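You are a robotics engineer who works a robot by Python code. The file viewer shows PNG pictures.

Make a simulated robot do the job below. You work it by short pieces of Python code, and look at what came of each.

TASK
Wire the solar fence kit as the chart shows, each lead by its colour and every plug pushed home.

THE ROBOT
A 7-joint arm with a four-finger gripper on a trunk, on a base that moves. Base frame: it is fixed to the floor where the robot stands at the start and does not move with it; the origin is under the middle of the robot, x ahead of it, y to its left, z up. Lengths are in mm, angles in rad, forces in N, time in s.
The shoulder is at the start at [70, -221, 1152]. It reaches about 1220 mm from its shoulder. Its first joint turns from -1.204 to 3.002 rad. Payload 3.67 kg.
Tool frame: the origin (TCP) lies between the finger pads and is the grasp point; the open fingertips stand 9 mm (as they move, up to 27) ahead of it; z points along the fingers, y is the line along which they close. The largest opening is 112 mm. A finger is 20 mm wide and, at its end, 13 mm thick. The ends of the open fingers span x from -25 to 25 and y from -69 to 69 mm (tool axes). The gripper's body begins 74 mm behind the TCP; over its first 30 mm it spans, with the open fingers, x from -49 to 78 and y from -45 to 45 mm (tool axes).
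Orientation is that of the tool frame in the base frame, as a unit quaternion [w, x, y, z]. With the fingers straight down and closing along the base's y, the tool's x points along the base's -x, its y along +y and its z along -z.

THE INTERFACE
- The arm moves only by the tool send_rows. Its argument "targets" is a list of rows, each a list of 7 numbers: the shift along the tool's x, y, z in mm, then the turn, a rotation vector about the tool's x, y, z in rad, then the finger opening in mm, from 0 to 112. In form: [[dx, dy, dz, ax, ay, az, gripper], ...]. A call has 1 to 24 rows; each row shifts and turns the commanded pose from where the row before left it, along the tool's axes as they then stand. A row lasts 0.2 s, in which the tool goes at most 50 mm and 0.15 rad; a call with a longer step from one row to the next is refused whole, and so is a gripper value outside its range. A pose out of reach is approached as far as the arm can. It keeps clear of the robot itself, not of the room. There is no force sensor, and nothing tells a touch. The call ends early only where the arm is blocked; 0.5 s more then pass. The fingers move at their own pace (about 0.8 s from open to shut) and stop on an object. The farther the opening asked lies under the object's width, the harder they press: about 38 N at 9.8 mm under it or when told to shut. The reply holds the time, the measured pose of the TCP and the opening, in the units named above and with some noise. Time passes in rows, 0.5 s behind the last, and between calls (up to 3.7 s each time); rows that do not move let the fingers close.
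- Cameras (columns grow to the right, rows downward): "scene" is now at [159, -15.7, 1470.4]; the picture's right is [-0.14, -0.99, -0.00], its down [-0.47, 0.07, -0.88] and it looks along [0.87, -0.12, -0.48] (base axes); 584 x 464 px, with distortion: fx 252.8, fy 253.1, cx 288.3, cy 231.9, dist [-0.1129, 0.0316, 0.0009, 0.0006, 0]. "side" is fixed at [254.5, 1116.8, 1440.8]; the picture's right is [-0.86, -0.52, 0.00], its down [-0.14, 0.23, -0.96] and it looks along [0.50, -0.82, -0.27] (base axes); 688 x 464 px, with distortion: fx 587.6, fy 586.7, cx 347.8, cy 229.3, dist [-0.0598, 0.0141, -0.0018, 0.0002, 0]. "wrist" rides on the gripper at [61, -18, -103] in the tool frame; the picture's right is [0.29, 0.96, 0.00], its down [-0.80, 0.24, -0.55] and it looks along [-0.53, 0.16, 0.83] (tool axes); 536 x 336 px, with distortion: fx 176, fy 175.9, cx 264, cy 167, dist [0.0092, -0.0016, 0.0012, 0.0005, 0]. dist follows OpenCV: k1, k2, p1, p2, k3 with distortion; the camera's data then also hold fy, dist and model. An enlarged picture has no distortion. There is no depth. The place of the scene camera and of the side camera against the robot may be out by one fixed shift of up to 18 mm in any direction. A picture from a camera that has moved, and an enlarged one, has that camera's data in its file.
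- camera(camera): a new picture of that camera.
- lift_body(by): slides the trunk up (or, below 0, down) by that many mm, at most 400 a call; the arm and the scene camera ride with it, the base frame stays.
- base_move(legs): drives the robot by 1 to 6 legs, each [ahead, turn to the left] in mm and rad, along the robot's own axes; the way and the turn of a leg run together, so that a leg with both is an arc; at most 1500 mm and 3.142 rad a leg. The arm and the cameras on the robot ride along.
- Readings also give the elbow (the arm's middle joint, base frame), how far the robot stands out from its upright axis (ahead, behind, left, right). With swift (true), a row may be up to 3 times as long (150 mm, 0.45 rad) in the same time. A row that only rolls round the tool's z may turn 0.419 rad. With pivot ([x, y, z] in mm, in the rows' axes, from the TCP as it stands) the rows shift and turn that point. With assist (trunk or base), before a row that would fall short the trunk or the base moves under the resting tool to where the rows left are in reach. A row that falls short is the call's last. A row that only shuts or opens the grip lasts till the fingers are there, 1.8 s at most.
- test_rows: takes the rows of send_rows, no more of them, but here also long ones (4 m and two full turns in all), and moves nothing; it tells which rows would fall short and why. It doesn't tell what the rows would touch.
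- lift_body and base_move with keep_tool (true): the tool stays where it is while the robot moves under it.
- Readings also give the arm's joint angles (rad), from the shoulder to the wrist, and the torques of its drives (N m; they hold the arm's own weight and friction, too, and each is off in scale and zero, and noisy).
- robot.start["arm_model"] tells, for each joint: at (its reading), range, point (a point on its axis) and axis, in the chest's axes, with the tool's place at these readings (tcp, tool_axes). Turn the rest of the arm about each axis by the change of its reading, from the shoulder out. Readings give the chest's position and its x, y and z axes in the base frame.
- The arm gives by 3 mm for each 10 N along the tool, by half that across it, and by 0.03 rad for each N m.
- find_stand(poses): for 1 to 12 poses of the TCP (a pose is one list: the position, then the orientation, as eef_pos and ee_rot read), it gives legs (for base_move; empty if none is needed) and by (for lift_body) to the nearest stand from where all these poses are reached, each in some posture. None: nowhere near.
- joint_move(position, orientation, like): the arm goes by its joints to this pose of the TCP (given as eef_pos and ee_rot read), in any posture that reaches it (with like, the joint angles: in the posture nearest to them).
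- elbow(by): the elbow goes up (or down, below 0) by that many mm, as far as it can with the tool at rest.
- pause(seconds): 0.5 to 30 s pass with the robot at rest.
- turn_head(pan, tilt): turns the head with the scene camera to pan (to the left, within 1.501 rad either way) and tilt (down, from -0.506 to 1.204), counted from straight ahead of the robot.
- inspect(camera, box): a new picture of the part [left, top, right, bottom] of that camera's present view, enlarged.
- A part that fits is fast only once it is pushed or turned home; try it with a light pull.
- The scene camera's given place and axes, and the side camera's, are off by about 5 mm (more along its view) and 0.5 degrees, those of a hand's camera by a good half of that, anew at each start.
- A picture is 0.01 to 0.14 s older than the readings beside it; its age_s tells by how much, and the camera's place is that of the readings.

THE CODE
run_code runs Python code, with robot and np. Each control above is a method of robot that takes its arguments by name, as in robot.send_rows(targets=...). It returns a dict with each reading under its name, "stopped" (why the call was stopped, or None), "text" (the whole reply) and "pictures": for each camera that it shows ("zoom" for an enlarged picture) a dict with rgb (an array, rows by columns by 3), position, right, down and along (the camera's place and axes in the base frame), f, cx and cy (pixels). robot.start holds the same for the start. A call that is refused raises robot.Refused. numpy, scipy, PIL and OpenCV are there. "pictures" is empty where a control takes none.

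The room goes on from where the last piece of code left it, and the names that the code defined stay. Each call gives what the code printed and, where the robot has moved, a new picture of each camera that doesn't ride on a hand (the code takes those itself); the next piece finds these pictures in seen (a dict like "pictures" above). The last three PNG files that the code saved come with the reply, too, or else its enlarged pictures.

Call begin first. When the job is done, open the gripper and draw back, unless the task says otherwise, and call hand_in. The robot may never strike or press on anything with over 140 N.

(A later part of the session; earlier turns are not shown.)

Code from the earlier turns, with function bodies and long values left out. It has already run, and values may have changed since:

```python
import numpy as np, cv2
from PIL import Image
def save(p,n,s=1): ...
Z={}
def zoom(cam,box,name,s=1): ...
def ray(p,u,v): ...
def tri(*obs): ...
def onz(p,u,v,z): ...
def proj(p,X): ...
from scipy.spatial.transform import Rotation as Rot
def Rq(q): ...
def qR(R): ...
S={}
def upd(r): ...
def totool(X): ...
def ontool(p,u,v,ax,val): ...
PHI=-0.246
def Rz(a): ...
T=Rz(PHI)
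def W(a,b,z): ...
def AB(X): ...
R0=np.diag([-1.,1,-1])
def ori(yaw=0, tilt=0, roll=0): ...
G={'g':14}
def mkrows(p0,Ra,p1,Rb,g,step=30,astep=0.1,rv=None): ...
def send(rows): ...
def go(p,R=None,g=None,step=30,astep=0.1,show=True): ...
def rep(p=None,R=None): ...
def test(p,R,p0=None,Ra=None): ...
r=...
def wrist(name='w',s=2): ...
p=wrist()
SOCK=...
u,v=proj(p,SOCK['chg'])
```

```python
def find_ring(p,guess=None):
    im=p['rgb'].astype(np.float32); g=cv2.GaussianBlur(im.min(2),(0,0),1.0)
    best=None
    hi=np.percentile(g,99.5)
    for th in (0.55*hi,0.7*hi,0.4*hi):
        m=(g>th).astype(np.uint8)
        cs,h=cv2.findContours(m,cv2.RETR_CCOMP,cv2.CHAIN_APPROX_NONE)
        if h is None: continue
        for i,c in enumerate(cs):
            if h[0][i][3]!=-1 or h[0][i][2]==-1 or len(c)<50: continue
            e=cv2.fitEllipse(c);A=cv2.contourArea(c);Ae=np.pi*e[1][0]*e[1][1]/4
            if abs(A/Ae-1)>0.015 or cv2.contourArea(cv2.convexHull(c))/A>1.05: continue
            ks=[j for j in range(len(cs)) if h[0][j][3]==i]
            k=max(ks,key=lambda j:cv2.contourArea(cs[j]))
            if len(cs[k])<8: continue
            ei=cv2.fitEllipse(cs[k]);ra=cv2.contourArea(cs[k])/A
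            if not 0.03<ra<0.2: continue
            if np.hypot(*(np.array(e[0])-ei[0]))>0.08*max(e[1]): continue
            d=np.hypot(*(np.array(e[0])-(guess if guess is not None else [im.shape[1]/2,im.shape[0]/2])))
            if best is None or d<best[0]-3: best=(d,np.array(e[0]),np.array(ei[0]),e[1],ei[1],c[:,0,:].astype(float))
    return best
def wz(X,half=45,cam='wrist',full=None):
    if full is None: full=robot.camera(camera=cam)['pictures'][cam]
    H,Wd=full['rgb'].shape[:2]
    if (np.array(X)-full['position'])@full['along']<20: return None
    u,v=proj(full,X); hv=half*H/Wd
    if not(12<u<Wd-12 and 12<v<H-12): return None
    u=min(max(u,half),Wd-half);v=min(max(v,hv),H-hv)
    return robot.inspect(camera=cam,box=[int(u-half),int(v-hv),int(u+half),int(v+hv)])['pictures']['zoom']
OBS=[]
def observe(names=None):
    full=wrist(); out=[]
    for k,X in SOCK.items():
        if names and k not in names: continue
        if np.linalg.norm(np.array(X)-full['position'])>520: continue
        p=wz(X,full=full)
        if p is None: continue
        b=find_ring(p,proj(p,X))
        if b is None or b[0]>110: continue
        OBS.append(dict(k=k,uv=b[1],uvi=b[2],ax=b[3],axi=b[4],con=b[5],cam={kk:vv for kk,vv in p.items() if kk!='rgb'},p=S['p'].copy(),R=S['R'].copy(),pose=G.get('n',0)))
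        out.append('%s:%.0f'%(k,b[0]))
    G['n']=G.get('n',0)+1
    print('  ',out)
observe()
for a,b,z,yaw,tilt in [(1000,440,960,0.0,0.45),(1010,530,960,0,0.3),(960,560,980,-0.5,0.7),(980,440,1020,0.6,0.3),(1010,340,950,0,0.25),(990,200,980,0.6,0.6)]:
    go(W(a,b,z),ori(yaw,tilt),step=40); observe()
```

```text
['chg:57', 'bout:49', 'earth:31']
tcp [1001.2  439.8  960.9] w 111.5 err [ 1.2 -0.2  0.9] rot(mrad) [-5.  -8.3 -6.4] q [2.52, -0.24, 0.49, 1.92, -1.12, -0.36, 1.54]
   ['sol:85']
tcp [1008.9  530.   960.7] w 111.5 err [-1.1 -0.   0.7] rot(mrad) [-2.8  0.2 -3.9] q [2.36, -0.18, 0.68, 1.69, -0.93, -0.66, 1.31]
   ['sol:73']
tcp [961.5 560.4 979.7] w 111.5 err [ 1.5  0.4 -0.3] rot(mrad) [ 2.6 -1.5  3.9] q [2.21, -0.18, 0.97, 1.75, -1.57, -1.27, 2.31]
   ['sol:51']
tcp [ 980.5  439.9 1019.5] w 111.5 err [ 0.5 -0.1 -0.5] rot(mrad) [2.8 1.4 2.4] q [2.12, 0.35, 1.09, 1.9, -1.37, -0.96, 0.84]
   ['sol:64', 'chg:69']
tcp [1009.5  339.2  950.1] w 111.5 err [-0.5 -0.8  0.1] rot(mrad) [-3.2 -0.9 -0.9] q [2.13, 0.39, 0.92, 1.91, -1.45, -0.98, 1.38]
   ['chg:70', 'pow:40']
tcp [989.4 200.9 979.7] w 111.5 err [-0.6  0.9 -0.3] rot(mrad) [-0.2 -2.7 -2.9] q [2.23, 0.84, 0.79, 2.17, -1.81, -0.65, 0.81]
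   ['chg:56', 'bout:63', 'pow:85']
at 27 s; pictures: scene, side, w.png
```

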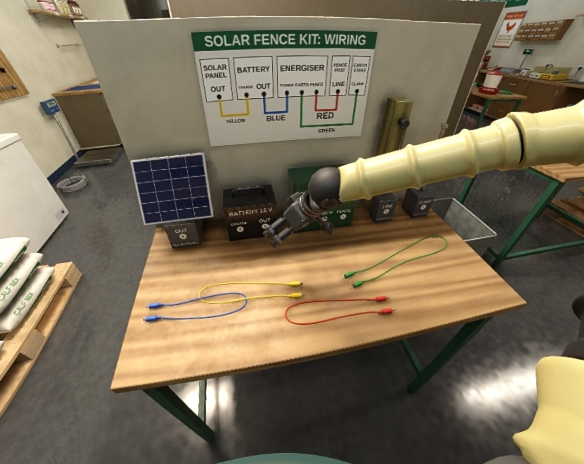

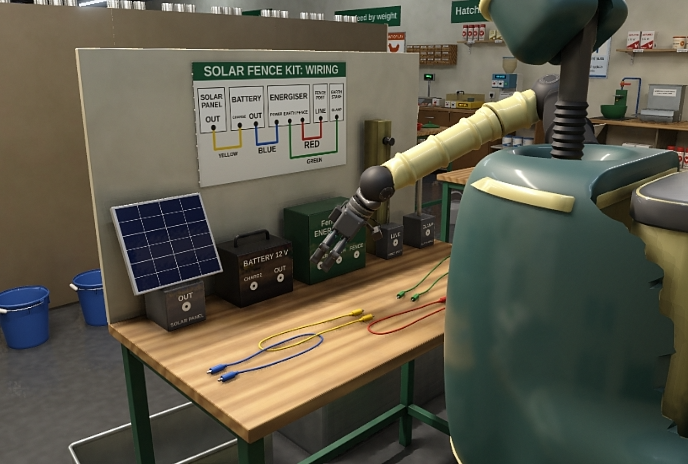

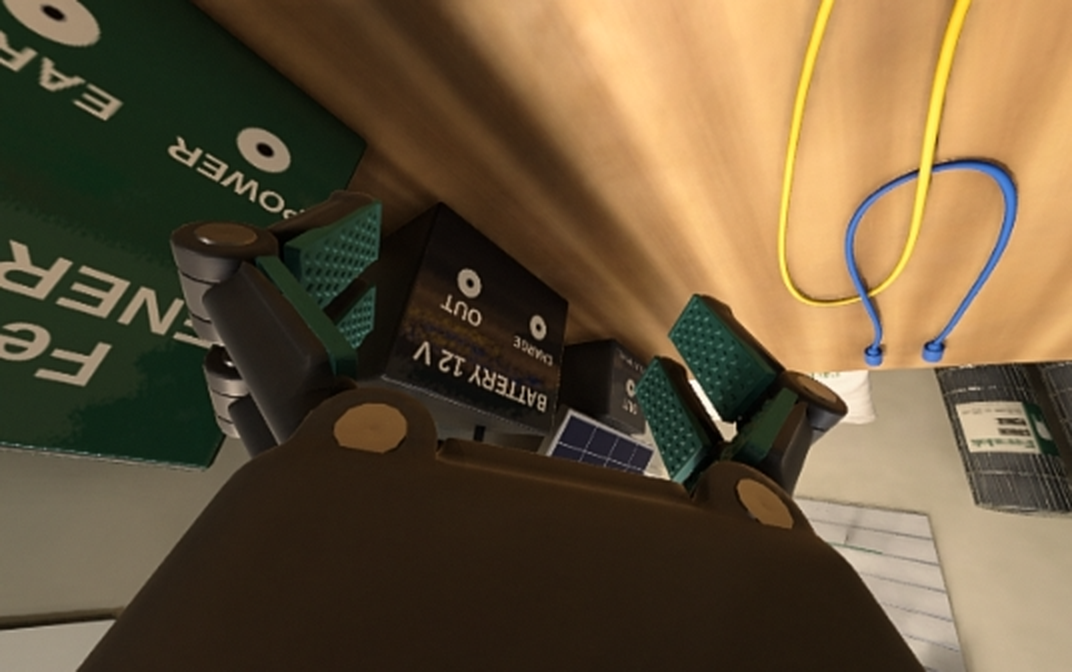

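```python
print(AB(S['r']['elbow']))
for a,b,z,yaw,tilt in [(1000,250,960,0,0.3),(1000,110,960,0,0.3),(960,160,1000,-0.6,0.6),(1000,30,950,-0.2,0.2),(1000,-30,960,0,0.3),(990,-190,960,0,0.3),(960,-220,990,-0.5,0.5),(1000,-355,960,0,0.3),(970,-330,1020,0.5,0.2),(960,-80,1000,0.5,0.5)]:
    go(W(a,b,z),ori(yaw,tilt),step=40); print('   elbow',AB(S['r']['elbow'])); observe()
```

```text
[ 654.9 -246.3 1355.1]
tcp [1001.5  249.1  959.5] w 111.5 err [ 1.5 -0.9 -0.5] rot(mrad) [4.1 1.3 3.4] q [2.18, 0.56, 0.85, 2.02, -1.54, -0.96, 1.34]
   elbow [ 737.3 -127.7 1398.5]
   ['chg:75', 'bout:63', 'earth:36']
tcp [998.4 109.7 961.9] w 111.5 err [-1.6 -0.3  1.9] rot(mrad) [-2.1  0.6  4.5] q [2.26, 0.8, 0.74, 2.06, -1.56, -0.97, 1.13]
   elbow [ 660.8 -231.6 1370.5]
   ['pow:60', 'earth:49']
tcp [959.7 161.  999.9] w 111.5 err [-0.3  1.  -0.1] rot(mrad) [ 2.6  1.7 -6. ] q [2.32, 0.59, 0.77, 2.21, -1.82, -1.24, 2.13]
   elbow [ 696.8 -145.2 1437. ]
   ['bout:94', 'pow:48', 'earth:33', 'fence:28']
tcp [999.9  29.2 950.7] w 111.5 err [-0.1 -0.8  0.7] rot(mrad) [-2.3  0.8  4.1] q [2.26, 0.89, 0.7, 1.98, -1.48, -1.06, 1.12]
   elbow [ 636.7 -264.8 1353.6]
   ['earth:57', 'fence:45', 'line:28']
tcp [1001.7  -30.7  959.3] w 111.5 err [ 1.7 -0.7 -0.7] rot(mrad) [ 0.   0.5 -9.5] q [2.33, 1.03, 0.66, 2.0, -1.56, -1.02, 0.86]
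   elbow [ 578.2 -309.6 1326.1]
   ['chg:104', 'earth:60', 'fence:52']
tcp [ 990.9 -192.3  957.5] w 111.5 err [ 0.9 -2.3 -2.5] rot(mrad) [1.9 3.1 3.1] q [2.4, 1.28, 0.62, 1.87, -1.55, -1.11, 0.5]
   elbow [ 486.4 -366.4 1259.3]
   ['line:38']
tcp [ 959.6 -216.2  993.2] w 111.5 err [-0.4  3.8  3.2] rot(mrad) [-6.5 -6.9 -1.4] q [2.53, 1.39, 0.58, 2.03, -1.92, -1.24, 1.15]
   elbow [ 438.8 -384.1 1226.7]
   ['fence:97', 'line:39', 'clamp:24']
tcp [ 999.8 -353.1  961.7] w 111.5 err [-0.2  1.9  1.7] rot(mrad) [ 3.5 -3.  -2.9] q [2.46, 1.35, 0.57, 1.61, -1.46, -1.14, 0.17]
   elbow [ 459.7 -379.5 1235.3]
   ['earth:79', 'fence:67', 'clamp:31']
tcp [ 968.8 -332.5 1019.4] w 111.5 err [-1.2 -2.5 -0.6] rot(mrad) [2.2 7.3 0.5] q [2.5, 1.35, 0.64, 1.59, -1.33, -1.38, -0.37]
   elbow [ 452.3 -379.1 1241. ]
   ['fence:33', 'line:28', 'clamp:34']
tcp [960.8 -78.1 997.4] w 111.5 err [ 0.8  1.9 -2.6] rot(mrad) [-8.5  2.2  0.8] q [2.47, 1.34, 0.65, 2.07, -1.51, -0.96, 0.14]
   elbow [ 456.2 -377.4 1240.5]
   ['pow:39', 'earth:39', 'fence:39', 'line:39']
at 45 s; pictures: scene, side, w.png
```

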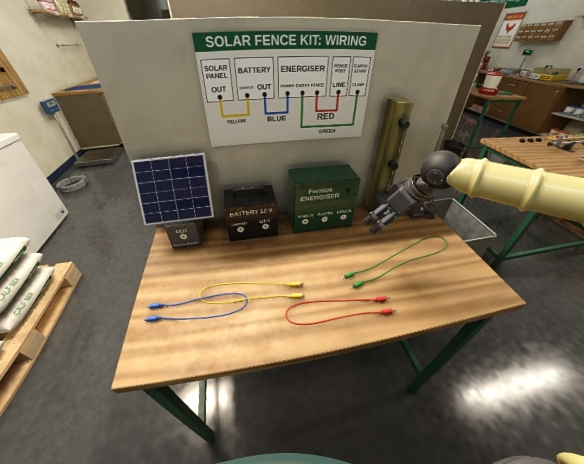

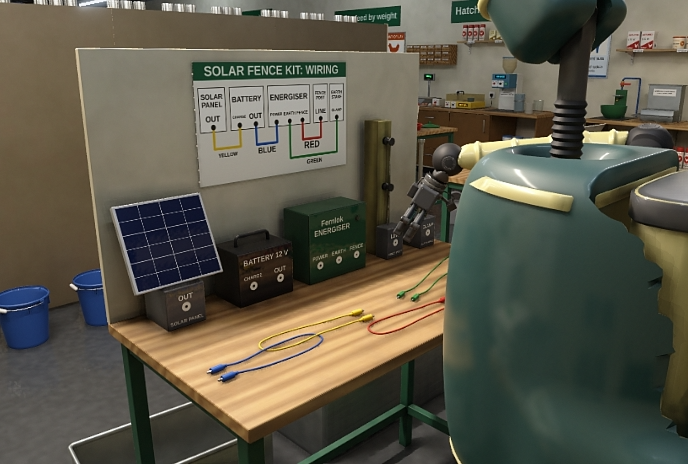

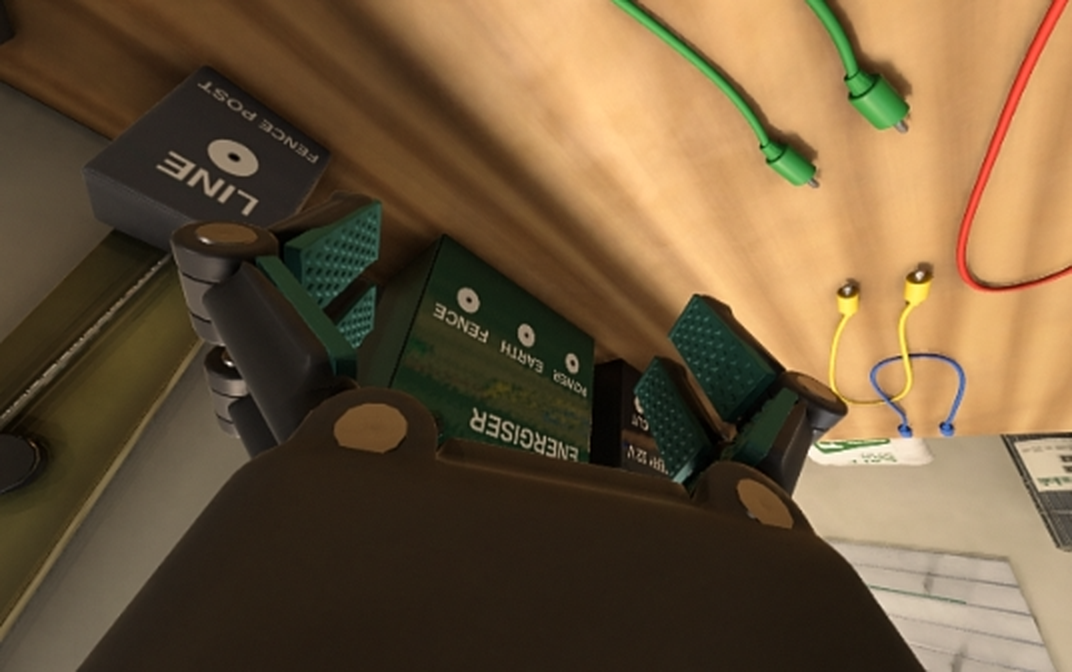

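```python
from scipy.optimize import least_squares
def corr(p,c):
    q=dict(p); M=np.stack([p['right'],p['down'],p['along']],1).astype(float)
    U,_,Vt=np.linalg.svd(M);M=U@Vt
    q['position']=np.array(p['position'])+M@c[:3]; M2=M@Rot.from_rotvec(np.array(c[3:6])/1000).as_matrix()
    q['right'],q['down'],q['along']=M2.T; return q
names=list(SOCK)
def fit(obs):
    x0=np.concatenate([np.zeros(6)]+[SOCK[k] for k in names])
    def res(x):
        o=[]
        for ob in obs:
            q=corr(ob['cam'],x[:6]); X=x[6+3*names.index(ob['k']):][:3]
            dist=(X-q['position'])@q['along']
            o.append((proj(q,X)-ob['uvi'])/q['f']*dist)
        return np.concatenate(o+[x[:3]/6,x[3:6]/12])
    s=least_squares(res,x0,loss='soft_l1',f_scale=0.7)
    return s.x,res(s.x)[:-6].reshape(-1,2)
x,rs=fit(OBS)
good=[o for o,r in zip(OBS,rs) if np.linalg.norm(r)<4]
print('dropped',[(o['k'],o['pose'],r) for o,r in zip(OBS,rs) if np.linalg.norm(r)>=4])
x,rs=fit(good)
print(x[:6],rs.std(0))
for o,r in zip(good,rs): print(o['pose'],o['k'],r,end='; ')
print()
for i,k in enumerate(names): print(k,AB(x[6+3*i:9+3*i]))
np.set_printoptions(precision=4)
for o in good[::3]:
    c=o['cam'];print(o['R'].T@(c['position']-o['p']),o['R'].T@c['along'])
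np.set_printoptions(precision=1)
```

```text
dropped []
[ 0.1 -2.1 -5.3 -3.1  2.7 -1.3] [0.5 0.6]
0 chg [0.9 0.1]; 0 bout [ 0.5 -0.3]; 0 earth [0.3 0.3]; 1 sol [-0.3  0.1]; 2 sol [-0.1 -0.2]; 3 sol [ 0.1 -0. ]; 4 sol [0.2 0.1]; 4 chg [ 0.1 -0.3]; 5 chg [-0.3 -0.3]; 5 pow [-0.2  0.4]; 6 chg [1.1 0.6]; 6 bout [0.3 0. ]; 6 pow [-0.3  0.4]; 7 chg [-0.9  0.6]; 7 bout [-1.4  0.2]; 7 earth [-1.1  0.9]; 8 pow [ 0.3 -1.1]; 8 earth [ 0.5 -0.7]; 9 bout [0.  0.2]; 9 pow [0.2 0.4]; 9 earth [0.3 0.6]; 9 fence [0.3 0.3]; 10 earth [-0.7 -0.6]; 10 fence [-0.6 -0.9]; 10 line [-0.1 -1.3]; 11 chg [-0.3 -0.2]; 11 earth [-0.2  0.4]; 11 fence [-0.1  0.1]; 12 line [0.2 0.2]; 13 fence [0.6 0.9]; 13 line [0.2 0.2]; 13 clamp [-0.3 -0.1]; 14 earth [ 0.2 -0.9]; 14 fence [ 0.2 -1.1]; 14 clamp [ 0.6 -1.1]; 15 fence [-1.6  0.3]; 15 line [-0.7  0.8]; 15 clamp [-0.7  1.6]; 16 pow [ 0.1 -0.8]; 16 earth [ 0.2 -0.2]; 16 fence [ 0.2 -0.3]; 16 line [ 0.2 -0.5]; 
sol [1114.9  522.5  898.9]
chg [1111.5  334.8  898.7]
bout [1110.9  250.3  897.9]
pow [1108.7  112.4  898.2]
earth [1108.    42.6  898.5]
fence [1106.8  -27.6  898.1]
line [1104.  -197.8  897.8]
clamp [1102.6 -358.2  897.3]
[  60.4313  -17.4268 -102.8711] [-0.5298  0.1586  0.8332]
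[  60.4338  -16.5179 -102.6497] [-0.5312  0.159   0.8323]
[  60.5317  -18.5664 -102.6693] [-0.531  0.16   0.832]
[  61.4187  -17.0977 -103.429 ] [-0.5322  0.1596  0.8314]
[  60.9835  -18.3827 -102.2965] [-0.5305  0.1605  0.8324]
[  62.4916  -15.7785 -103.119 ] [-0.5291  0.1589  0.8336]
[  62.0203  -17.6897 -102.2922] [-0.5306  0.1591  0.8326]
[  62.0203  -17.6897 -102.2922] [-0.5306  0.1591  0.8326]
[  59.5545  -16.4364 -103.7343] [-0.5298  0.1584  0.8332]
[  61.4106  -17.7913 -103.1065] [-0.5299  0.1613  0.8326]
[  60.9614  -19.0276 -101.3189] [-0.5279  0.1621  0.8337]
[  59.2156  -18.9535 -102.2983] [-0.5296  0.1605  0.8329]
[  61.4086  -18.8911 -102.4126] [-0.5289  0.162   0.833 ]
[  60.5496  -17.9023 -103.1292] [-0.5324  0.1611  0.831 ]
at 45 s; pictures: none, as the robot has not moved
```

```python
CAL=x[:6].copy()
for i,k in enumerate(names): SOCK[k]=x[6+3*i:9+3*i].copy()
def camM(p):
    M=np.stack([p['right'],p['down'],p['along']],1).astype(float);U,_,Vt=np.linalg.svd(M);return U@Vt
seenp={}
for o in OBS: seenp[o['pose']]=o
mp=np.mean([o['R'].T@(o['cam']['position']-o['p']) for o in seenp.values()],0)
mR=Rot.from_matrix([o['R'].T@camM(o['cam']) for o in seenp.values()]).mean().as_matrix()
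print(mp)
def campose(p=None):
    if p is None: p=robot.camera(camera='wrist')['pictures']['wrist']
    R=camM(p)@mR.T; return p['position']-R@mp,R
PHI=-0.260; T=Rz(PHI)
for k in names: print(k,AB(SOCK[k]))
np.set_printoptions(precision=2)
for i in range(6):
    upd(robot.pause(seconds=0.5)); cp,cR=campose()
    print(AB(S['p']),AB(cp),Rot.from_matrix(cR@ori(0.5,0.5).T).as_rotvec()*1000,Rot.from_matrix(S['R']@ori(0.5,0.5).T).as_rotvec()*1000)
np.set_printoptions(precision=1)
```

```text
[  60.8  -17.7 -102.8]
sol [1107.5  538.1  898.9]
chg [1106.7  350.3  898.7]
bout [1107.3  265.9  897.9]
pow [1107.1  127.9  898.2]
earth [1107.3   58.1  898.5]
fence [1107.1  -12.1  898.1]
line [1106.7 -182.3  897.8]
clamp [1107.5 -342.7  897.3]
[962.34 -64.57 997.8 ] [961.68 -64.17 998.72] [-2.92 -0.42 17.58] [-3.29  0.35 15.85]
[962.39 -65.9  998.3 ] [962.2  -66.93 998.39] [-2.66 -1.03 16.3 ] [-2.8   0.41 13.93]
[962.56 -66.17 998.  ] [962.34 -67.09 998.18] [-2.53 -0.83 16.3 ] [-2.8   0.41 13.93]
[962.56 -66.17 998.  ] [962.35 -67.19 998.07] [-2.52 -0.78 16.39] [-2.8   0.41 13.93]
[962.56 -66.17 997.9 ] [962.35 -67.18 998.07] [-2.52 -0.76 16.41] [-2.8   0.41 13.93]
[962.56 -66.17 998.  ] [962.35 -67.19 998.07] [-2.52 -0.78 16.39] [-2.8   0.41 13.93]
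at 48 s; pictures: scene, side
```

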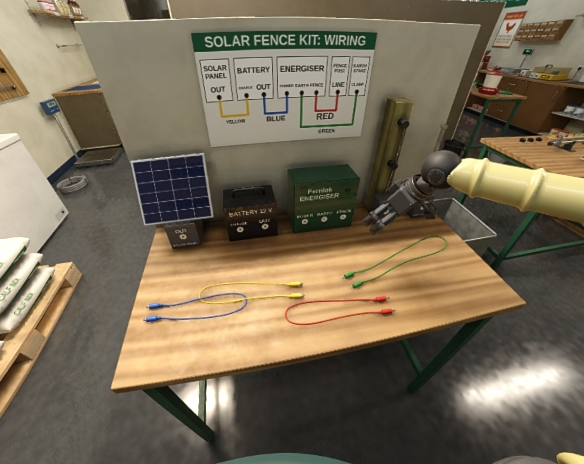

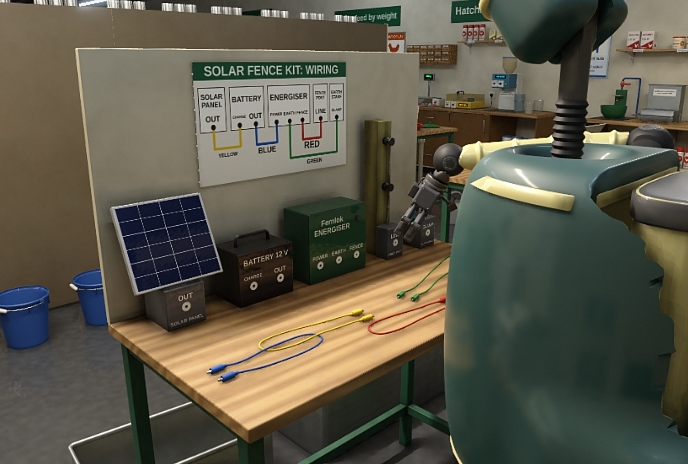

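```python
def settle(t=1.0):
    upd(robot.pause(seconds=t)); S['p'],S['R']=campose()
def go(p,R=None,g=None,step=30,astep=0.1,show=True,wait=0.8):
    if R is None: R=S['R']
    if g is not None: G['g']=g
    ok=send(mkrows(S['p'],S['R'],np.array(p,float),R,G['g'],step,astep))
    settle(wait)
    if show: rep(p,R)
    if not ok: raise RuntimeError('stopped')
def zw(X,name,half=45,s=1.5):
    p=wz(X,half,full=corr(robot.camera(camera='wrist')['pictures']['wrist'],CAL)); p=corr(p,CAL); Z[name]=p; save(p,name+'.png',s); return p
settle(0.5)
go(W(900,100,1000),ori(0,0.2),step=40)
go(W(880,215,950),ori(-1.57,0.0),step=40,g=80)
wrist()
zw(W(886,210,856),'a')
go(W(890,225,920),ori(-0.3,0.0),step=40)
zw(W(886,210,856),'b')
```

```text
tcp [899.3 101.7 999.2] w 111.5 err [-0.7  1.7 -0.8] rot(mrad) [ 0.6 -6.2  5.7] q [2.42, 0.92, 0.7, 2.23, -1.46, -1.1, 1.12]
tcp [876.9 215.1 951.3] w 79.7 err [-3.1  0.1  1.3] rot(mrad) [ 1.1  9.4 -4.7] q [2.33, 0.61, 0.7, 2.16, -1.19, -0.97, 2.74]
tcp [891.4 223.1 920.6] w 79.7 err [ 1.4 -1.9  0.6] rot(mrad) [-3.3 -2.3  3.9] q [2.17, 0.65, 0.82, 2.13, -1.32, -1.04, 1.54]
at 60 s; pictures: scene, side, w.png, a.png, b.png
```

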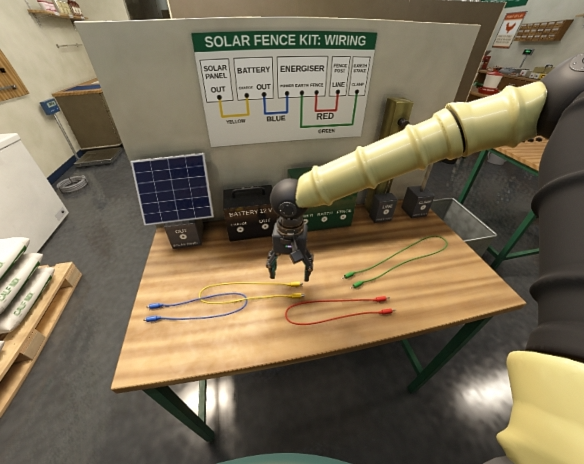

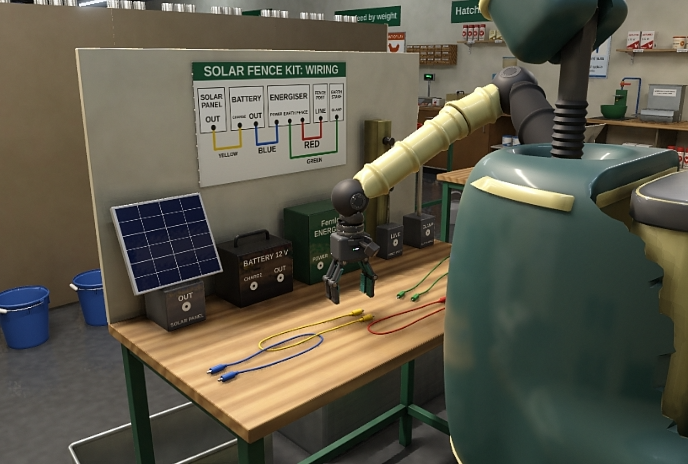

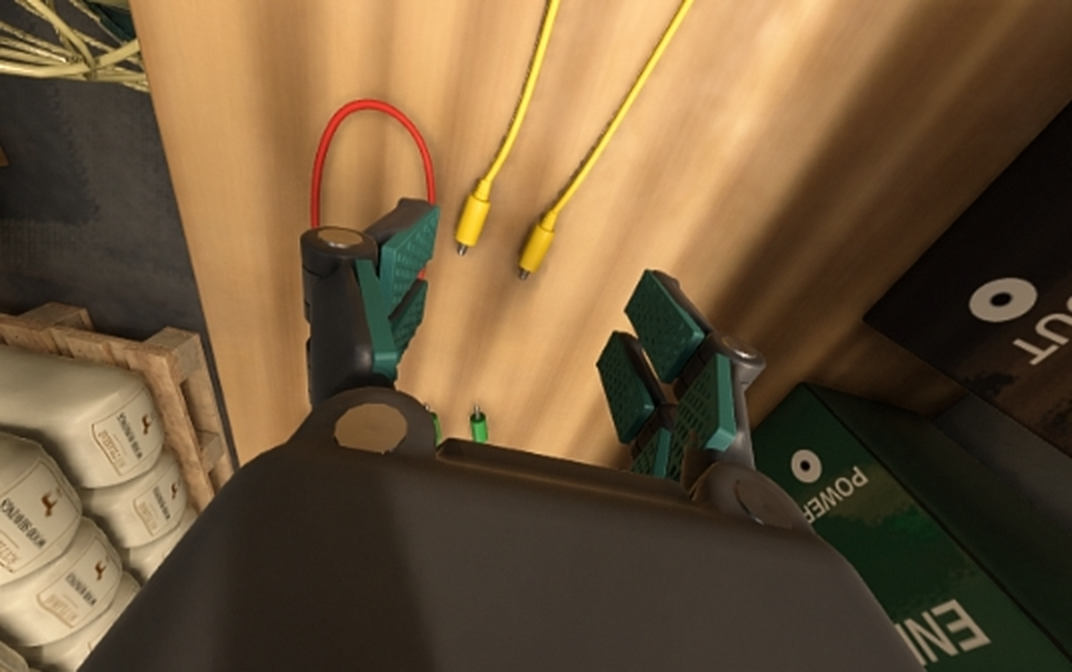

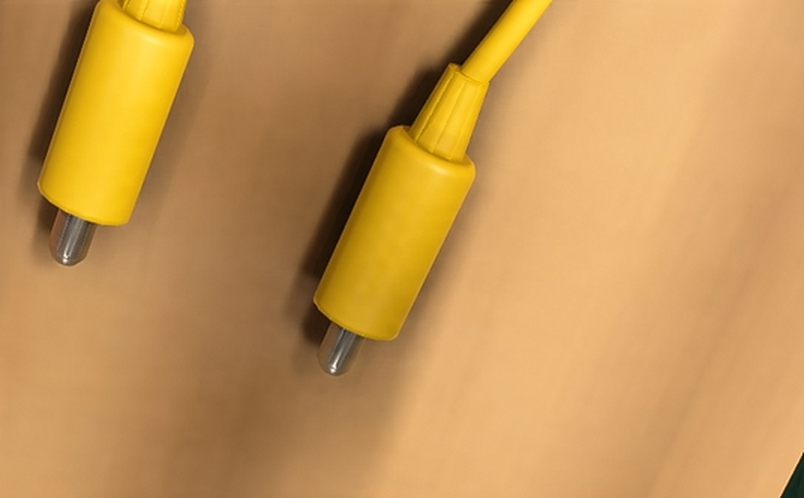

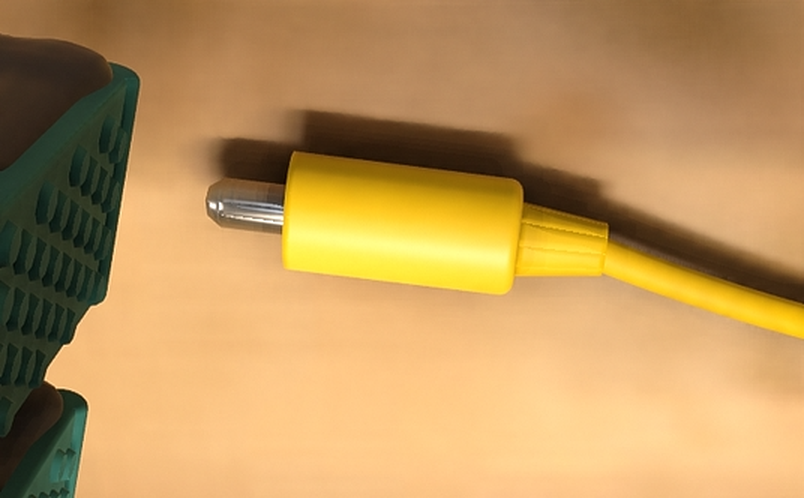

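```python
def t2(*o,s=1.5):
    X,e=tri(*[(Z[n],(u+0.5)/s-0.5,(v+0.5)/s-0.5) for n,u,v in o]); return AB(X),e
print('tip',t2(('a',330,371),('b',207,202)))
print('relief end',t2(('a',470,72),('b',606,248)))
print('front',t2(('a',355,315),('b',288,211)))
print('rear',t2(('a',431,152),('b',519,236)))
p=Z['b']; X=W(*t2(('a',355,315),('b',288,211))[0]); d=(X-p['position'])@p['along']; print(d,'mm/px',d/p['f']/1.5,'dia',118*d/p['f']/1.5,'pin',50*d/p['f']/1.5)
o=[o for o in OBS if o['k']=='chg'][2];q=corr(o['cam'],CAL);d=(SOCK['chg']-q['position'])@q['along'];print('ring',np.array(o['ax'])*d/q['f'],np.array(o['axi'])*d/q['f'])
go(W(985,300,935),ori(0,0.55),step=40)
zw(W(1107,330,870),'c',half=80)
zw(SOCK['chg'],'d',half=45)
```

```text
tip (array([881.3, 187.4, 851. ]), [0.3, 0.3])
relief end (array([887. , 233.8, 851. ]), [0.2, 0.2])
front (array([882.4, 196.8, 850.9]), [0.4, 0.4])
rear (array([884.8, 223.4, 853.8]), [0.1, 0.1])
178.85325428545426 mm/px 0.11652057349454657 dia 13.749427672356495 pin 5.826028674727328
ring [17.9 22.1] [5.8 7.3]
tcp [985.1 301.4 934. ] w 79.7 err [ 0.1  1.4 -1. ] rot(mrad) [ 2.4  2.3 -2.6] q [2.18, 0.46, 0.8, 2.14, -1.98, -0.93, 1.8]
at 63 s; pictures: scene, side, c.png, d.png
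```

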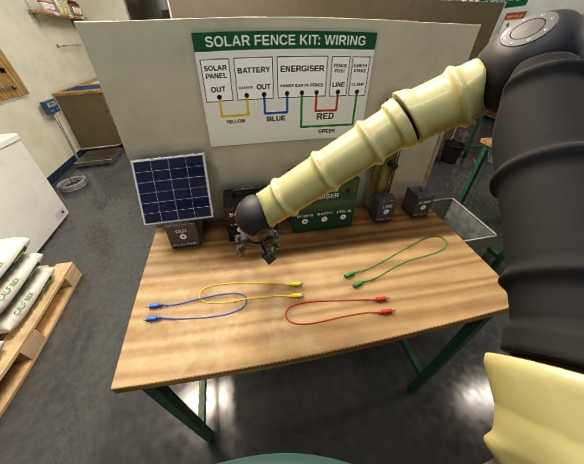

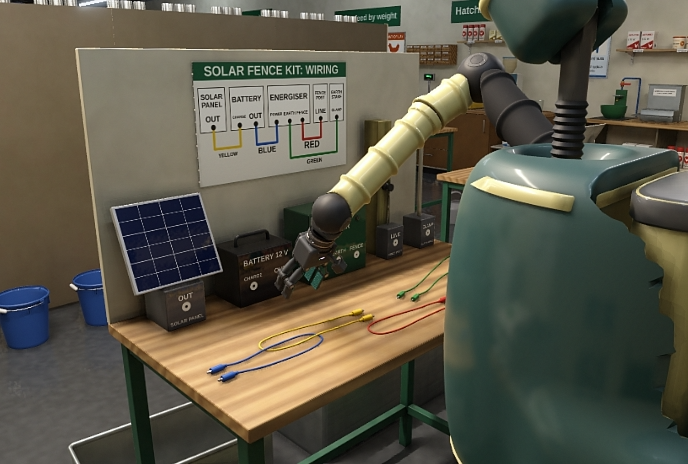

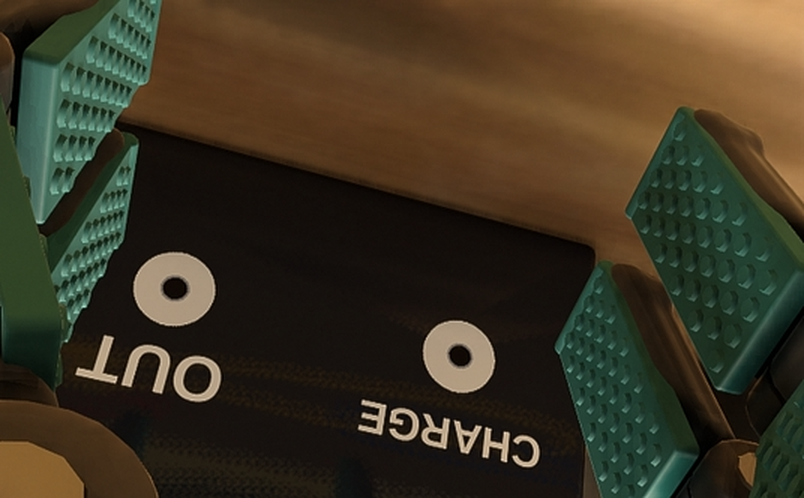

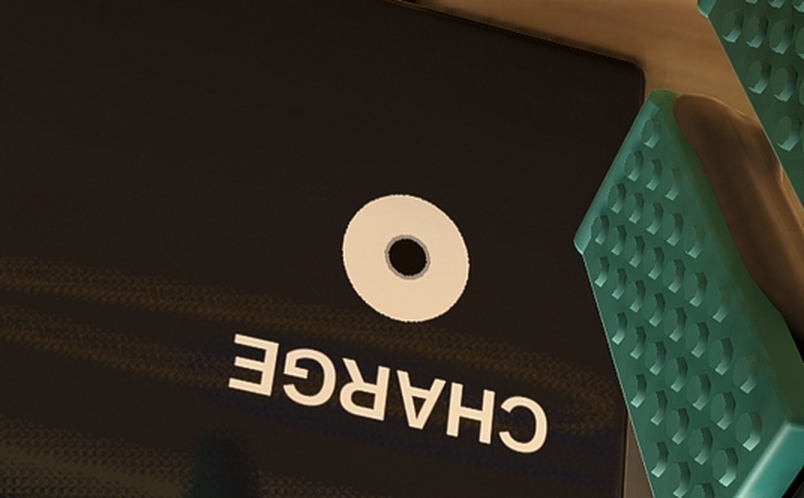

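```python
def ona(p,u,v,a,s=1):
    o,d=ray(p,(u+0.5)/s-0.5,(v+0.5)/s-0.5); o=AB(o);d=AB(d); return o+d*(a-o[0])/d[0]
print(ona(Z['c'],350,181,1107.5,1.5),ona(Z['c'],150,128,1107.5,1.5),ona(Z['c'],560,238,1107.5,1.5))
print(ona(Z['c'],459,356,1107.1,1.5),ona(Z['c'],174,288,1107.1,1.5))
b=find_ring(Z['d']);print(ona(Z['d'],*b[2],1107.1))
# calibrate the fixed side camera and the head camera on the sockets
def calib(obs,prior=(12,10)):
    def res(c):
        o=[]
        for p,uv,X in obs:
            q=corr(p,c);o.append((proj(q,X)-uv)/q['f']*((X-q['position'])@q['along'])/0.4)
        return np.concatenate(o+[c[:3]/prior[0],c[3:]/prior[1]])
    s=least_squares(res,np.zeros(6));return s.x,res(s.x)[:-6]*0.4
go(W(860,230,1000),ori(-0.7,0.0),step=40)
sobs=[];full=robot.camera(camera='side')['pictures']['side']
for k in names:
    p=wz(SOCK[k],half=55,cam='side',full=full); b=find_ring(p,proj(p,SOCK[k]))
    if b is not None: sobs.append((p,b[2],SOCK[k])); print(k,b[0])
```

```text
[1107.5  309.   850.4] [1107.5  247.   850.2] [1107.5  379.5  851. ]
[1107.1  350.5  898.9] [1107.1  266.4  898.6]
[1107.1  350.7  898.8]
tcp [860.2 230.6 999.1] w 79.7 err [ 0.2  0.6 -0.9] rot(mrad) [-0.4 -5.6  2.5] q [2.3, 0.69, 0.88, 2.19, -1.21, -1.13, 1.94]
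sol 31.12238178437145
chg 27.504325161389925
bout 26.193104973429236
pow 23.80938726651175
earth 96.08366317759634
fence 21.467088319301084
line 20.590347974704105
clamp 18.134518836346167
at 66 s; pictures: scene, side, 207_zoom.png, 208_zoom.png, 209_zoom.png
```

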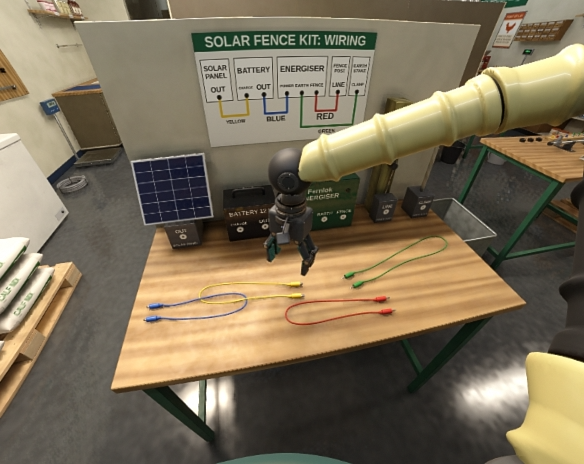

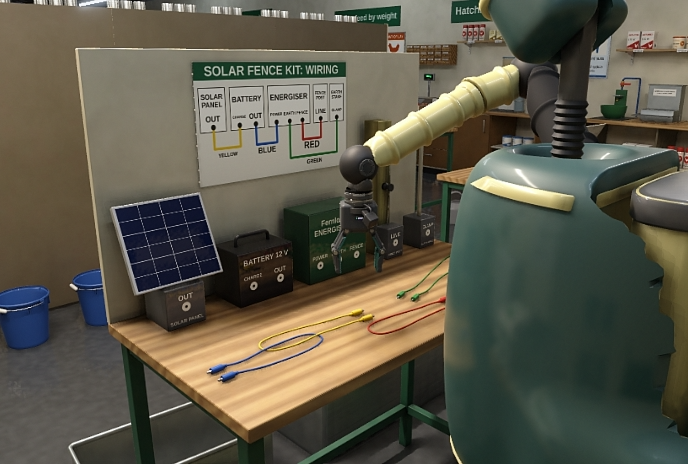

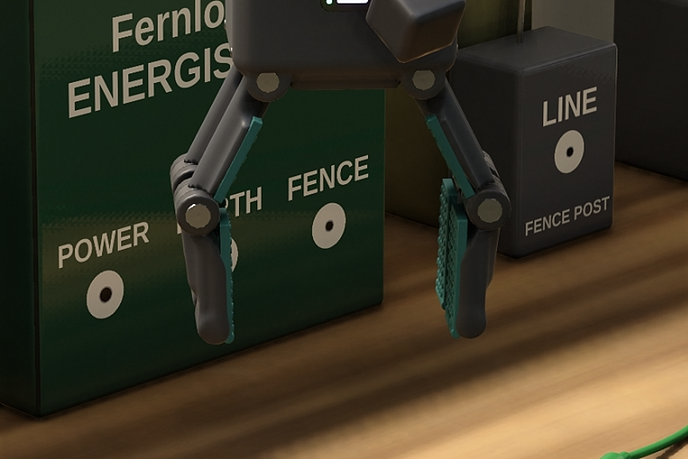

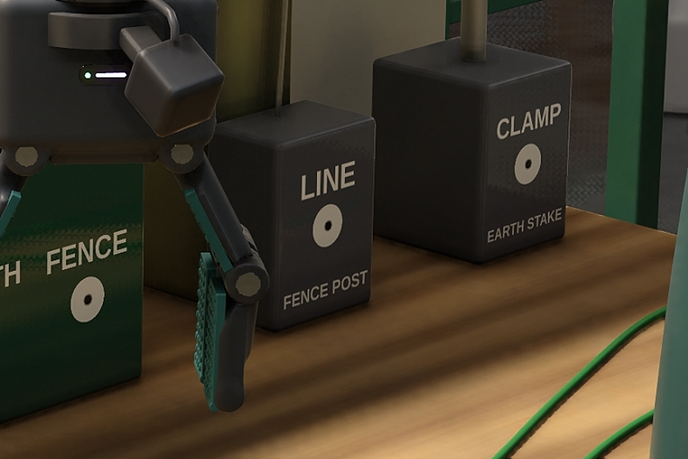

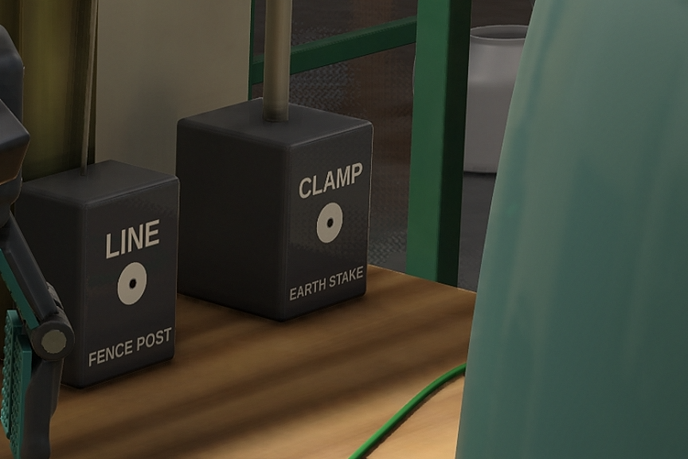

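```python
from scipy import ndimage as ndi
SC,e=calib([o for i,o in enumerate(sobs) if i!=4]); print('side cal',SC,e)
PL,PR=26.5,6.75
def cmask(rgb,col):
    f=cv2.GaussianBlur(rgb.astype(np.float32),(0,0),0.8)+2; r,g,b=f[...,0],f[...,1],f[...,2]
    if col=='y': m=((g-b)/r>0.47)&(r>g*0.95)&(r>50)
    if col=='b': m=(b>r*1.25)&(b>g*1.1)
    if col=='r': m=(r>g*2.3)&(r>50)&(b>0.45*g)
    if col=='g': m=(g>r*1.15)&(g>b*1.45)
    m=ndi.binary_opening(m,iterations=1); m=ndi.binary_closing(m,iterations=2)
    return ndi.binary_fill_holes(m)
def pvec(yaw,pitch): return T@np.array([np.cos(yaw)*np.cos(pitch),np.sin(yaw)*np.cos(pitch),np.sin(pitch)])
def projn(p,X):
    X=X-p['position'];z=X@p['along'];return np.stack([p['cx']+p['f']*(X@p['right'])/z,p['cy']+p['f']*(X@p['down'])/z],-1)
def silh(p,F,u,L=None,R=None):
    # F: centre of the body's front face, u: unit axis toward the tip
    L=L or PL;R=R or PR
    v=p['position']-F; ax=v@u; e1=v-ax*u; D=np.linalg.norm(e1); e1/=D; e2=np.cross(u,e1); t0=np.arccos(R/D)
    pts=[]
    for sg in (1,-1):
        for s in np.linspace(1,L-2,14): pts.append(F-s*u+R*(np.cos(t0)*e1+sg*np.sin(t0)*e2))
    fr=np.r_[np.linspace(0.45,0.9,5),-np.linspace(0.45,0.9,5)]
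    fr2=np.r_[np.linspace(0.66,0.85,3),-np.linspace(0.66,0.85,3)]
    for f in fr: pts.append(F+(R-0.2)*((-1 if ax>0 else 1)*np.sqrt(1-f*f)*e1+f*e2))
    for f in fr2: pts.append(F-(L-0.2)*u+(R-0.7)*((-1 if ax<-L else 1)*np.sqrt(1-f*f)*e1+f*e2))
    return projn(p,np.array(pts))
def sdf(m): return ndi.distance_transform_edt(~m)-ndi.distance_transform_edt(m)+np.where(m,0.5,-0.5)
def draw(p,F,u,name,s=1.5,extra=()):
    im=cv2.resize(p['rgb'],None,fx=s,fy=s,interpolation=cv2.INTER_CUBIC)
    for q in silh(p,F,u): cv2.circle(im,tuple(int(round(t)) for t in (q+0.5)*s-0.5),1,(255,0,255),-1)
    for X in [F+9.5*u]+list(extra):
        q=projn(p,np.array(X));cv2.drawMarker(im,tuple(int(round(t)) for t in (q+0.5)*s-0.5),(0,255,255),cv2.MARKER_CROSS,9,1)
    if name: Image.fromarray(im).save(name)
    return im
def fitplug(ps,col,x0,zs=1.0,pits=0.02,z0=855.5,free=False):
    sd=[sdf(cmask(p['rgb'],col)) for p in ps]
    def res(x):
        F=W(*x[:3]);u=pvec(x[3],x[4]);o=[]
        for p,d in zip(ps,sd):
            q=silh(p,F,u,*(x[5:7] if free else ()));o.append(ndi.map_coordinates(d,[q[:,1],q[:,0]],order=1,mode='nearest')*((F-p['position'])@p['along'])/p['f'])
        return np.concatenate(o+[[(x[2]-z0)/zs,x[4]/pits]])
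    x=np.array([x0[0],x0[1],z0,x0[2],0]+([PL,PR] if free else []),float)
    for fs in (3,0.3): x=least_squares(res,x,loss='soft_l1' if fs>1 else 'cauchy',f_scale=fs,x_scale=[1,1,1,.05,.05]+([1,1] if free else [])).x
    r=res(x)[:-2]; print('plug front',x[:3],'yaw %.3f pitch %.3f'%tuple(x[3:5]),x[5:],'median res %.2f'%np.median(abs(r)))
    ims=[draw(p,W(*x[:3]),pvec(x[3],x[4]),None,1) for p in ps]
    Image.fromarray(np.hstack(ims)).save('fit.png'); return x
go(W(905,175,925),ori(-0.2,0.5),step=40)
def zq(X,half=45):
    p=wz(X,half,full=corr(robot.camera(camera='wrist')['pictures']['wrist'],CAL)); return corr(p,CAL)
Z['e']=zq(W(883,210,855))
x=fitplug([Z['a'],Z['b'],Z['e']],'y',[881,199,-1.68],zs=30,pits=1,free=True)
```

```text
side cal [ 9.   0.1  7.9 -2.6  0.2 -0.3] [-0.1 -0.2  0.1  0.1  0.   0.4 -0.  -0.1 -0.1 -0.3  0.2  0.  -0.1  0.1]
tcp [904.1 173.4 926.4] w 79.7 err [-0.9 -1.6  1.4] rot(mrad) [-3.3  0.1  0.7] q [2.27, 0.7, 0.68, 2.35, -2.01, -1.03, 1.9]
plug front [881.3 197.3 855.9] yaw -1.692 pitch -0.002 [27.6  6.3] median res 0.15
at 69 s; pictures: scene, side, fit.png
```

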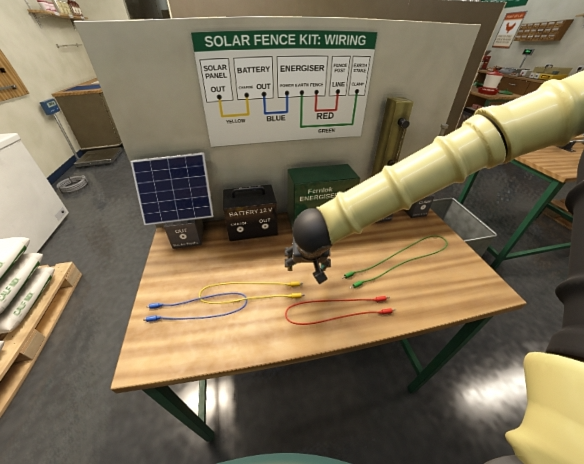

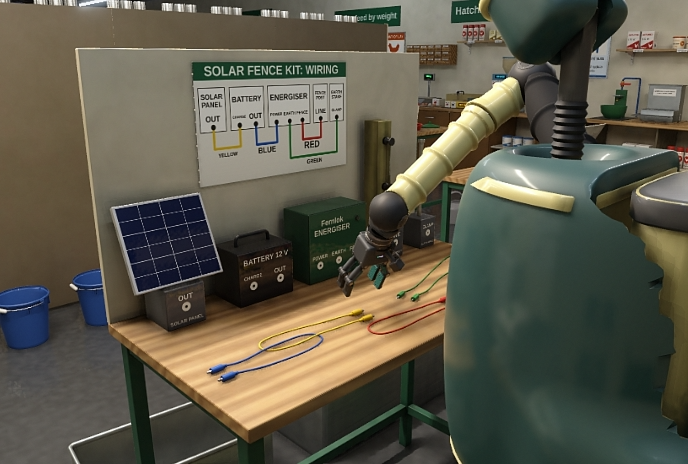

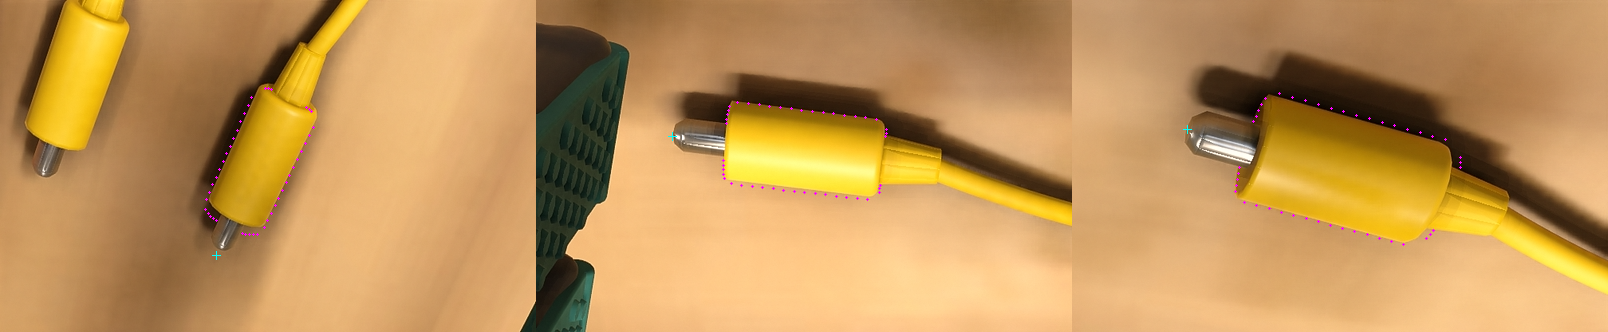

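```python
import datetime
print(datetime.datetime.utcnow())
PR=6.4
OLD=OBS; OBS=[]
def observe(names=None):
    full=corr(robot.camera(camera='wrist')['pictures']['wrist'],CAL); out=[]
    for k,X in SOCK.items():
        if names and k not in names: continue
        if np.linalg.norm(np.array(X)-full['position'])>400: continue
        p=wz(X,full=full)
        if p is None: continue
        b=find_ring(p,proj(corr(p,CAL),X))
        if b is None or b[0]>30: continue
        OBS.append(dict(k=k,uv=b[1],uvi=b[2],ax=b[3],axi=b[4],con=b[5],cam={kk:vv for kk,vv in p.items() if kk!='rgb'},p=S['p'].copy(),R=S['R'].copy(),pose=G.get('n',0)))
        out.append('%s:%.0f'%(k,b[0]))
    G['n']=G.get('n',0)+1
    print('  ',out)
for a,b,z,yaw,tilt,roll in [(1020,290,930,0,0,0),(1000,300,960,-1.3,0,0),(1000,330,930,-0.7,0.8,0),(1000,310,920,0,0.95,0),(1000,300,960,0,0.4,0.6),(1000,300,960,0,0.4,-0.6),(1000,280,960,1.3,0,0),(1000,260,930,0.7,0.8,0),(1030,350,925,0,0,0)]:
    go(W(a,b,z),ori(yaw,tilt,roll),step=40,g=112,wait=1.2); observe()
both=OBS+OLD
x,rs=fit(OBS); print('new only',x[:6],rs.std(0))
for i,k in enumerate(names): print(k,AB(x[6+3*i:9+3*i]))
x,rs=fit(both); print('both',x[:6],rs.std(0),rs[:len(OBS)].std(0))
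for i,k in enumerate(names): print(k,AB(x[6+3*i:9+3*i]))
wrist()
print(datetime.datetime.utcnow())
```

```text
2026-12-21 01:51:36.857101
tcp [1022.8  287.8  928.8] w 111.8 err [ 2.8 -2.2 -1.2] rot(mrad) [9.7 0.6 1.2] q [2.05, 0.48, 0.92, 1.78, -1.19, -1.1, 1.07]
   ['sol:3', 'chg:9', 'pow:9']
tcp [999.3 302.2 958.6] w 111.8 err [-0.7  2.2 -1.4] rot(mrad) [-5.8  0.2 -0.7] q [2.23, 0.37, 0.75, 1.82, -1.01, -0.98, 2.33]
   ['chg:10']
tcp [999.5 330.  931. ] w 111.8 err [-0.5 -0.   1. ] rot(mrad) [ 3.  -0.2 -1.2] q [2.35, -0.11, 0.56, 1.98, -1.65, -1.02, 2.55]
   ['chg:4', 'bout:3', 'pow:4']
tcp [999.6 309.6 919.4] w 111.8 err [-0.4 -0.4 -0.6] rot(mrad) [-3.5  4.6  1.1] q [2.31, 0.1, 0.48, 2.22, -2.58, -0.96, 2.59]
   ['chg:6', 'bout:4', 'earth:12']
tcp [1000.6  300.6  960.7] w 111.8 err [0.6 0.6 0.7] rot(mrad) [ 3.5 -1.1 -3.6] q [2.4, 0.39, 0.39, 2.06, -2.33, 0.11, 2.18]
   ['sol:1', 'chg:2']
tcp [1000.7  299.1  961.4] w 111.8 err [ 0.7 -0.9  1.4] rot(mrad) [647.8  -5.3 276.8] q [2.59, -0.23, 0.14, 2.05, -2.2, 0.14, 2.48]
   ['chg:5', 'bout:6', 'earth:7']
tcp [999.5 281.7 960.4] w 111.8 err [-0.5  1.7  0.4] rot(mrad) [ 15.   -8.4 -64.6] q [2.52, -0.26, 0.07, 1.84, -2.85, 0.65, 1.89]
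   []
tcp [999.9 260.8 929.9] w 111.8 err [-0.1  0.8 -0.1] rot(mrad) [ 0.7 -3.1  4. ] q [2.22, 0.69, 0.61, 2.17, -2.54, -0.38, 1.46]
   ['chg:3', 'bout:6']
tcp [1031.4  348.2  925.1] w 111.8 err [ 1.4 -1.8  0.1] rot(mrad) [2.9 1.5 1.2] q [2.21, 0.19, 0.65, 1.7, -0.84, -0.87, 0.93]
   ['chg:11']
new only [ 2.6 -1.3 -5.2 -0.9 -7.9 -1. ] [0.3 0.5]
sol [1106.4  533.5  899.6]
chg [1108.   350.3  898.4]
bout [1107.2  266.5  898.5]
pow [1108.4  125.4  897.9]
earth [1111.6   52.2  896.4]
fence [1103.7 -104.1  922.2]
line [1114.8 -216.3  882.6]
clamp [1159.5 -351.6  908.6]
both [ 0.  -1.3 -5.6 -2.8  1.8 -1.7] [0.6 0.6] [0.5 0.6]
sol [1108.   538.   899.4]
chg [1107.6  350.3  899.1]
bout [1107.6  266.1  898.6]
pow [1107.3  127.7  899. ]
earth [1107.9   58.1  899. ]
fence [1107.4  -12.3  898.8]
line [1106.8 -182.4  898.6]
clamp [1107.4 -342.8  898.2]
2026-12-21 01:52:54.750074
at 103 s; pictures: scene, side, w.png
```

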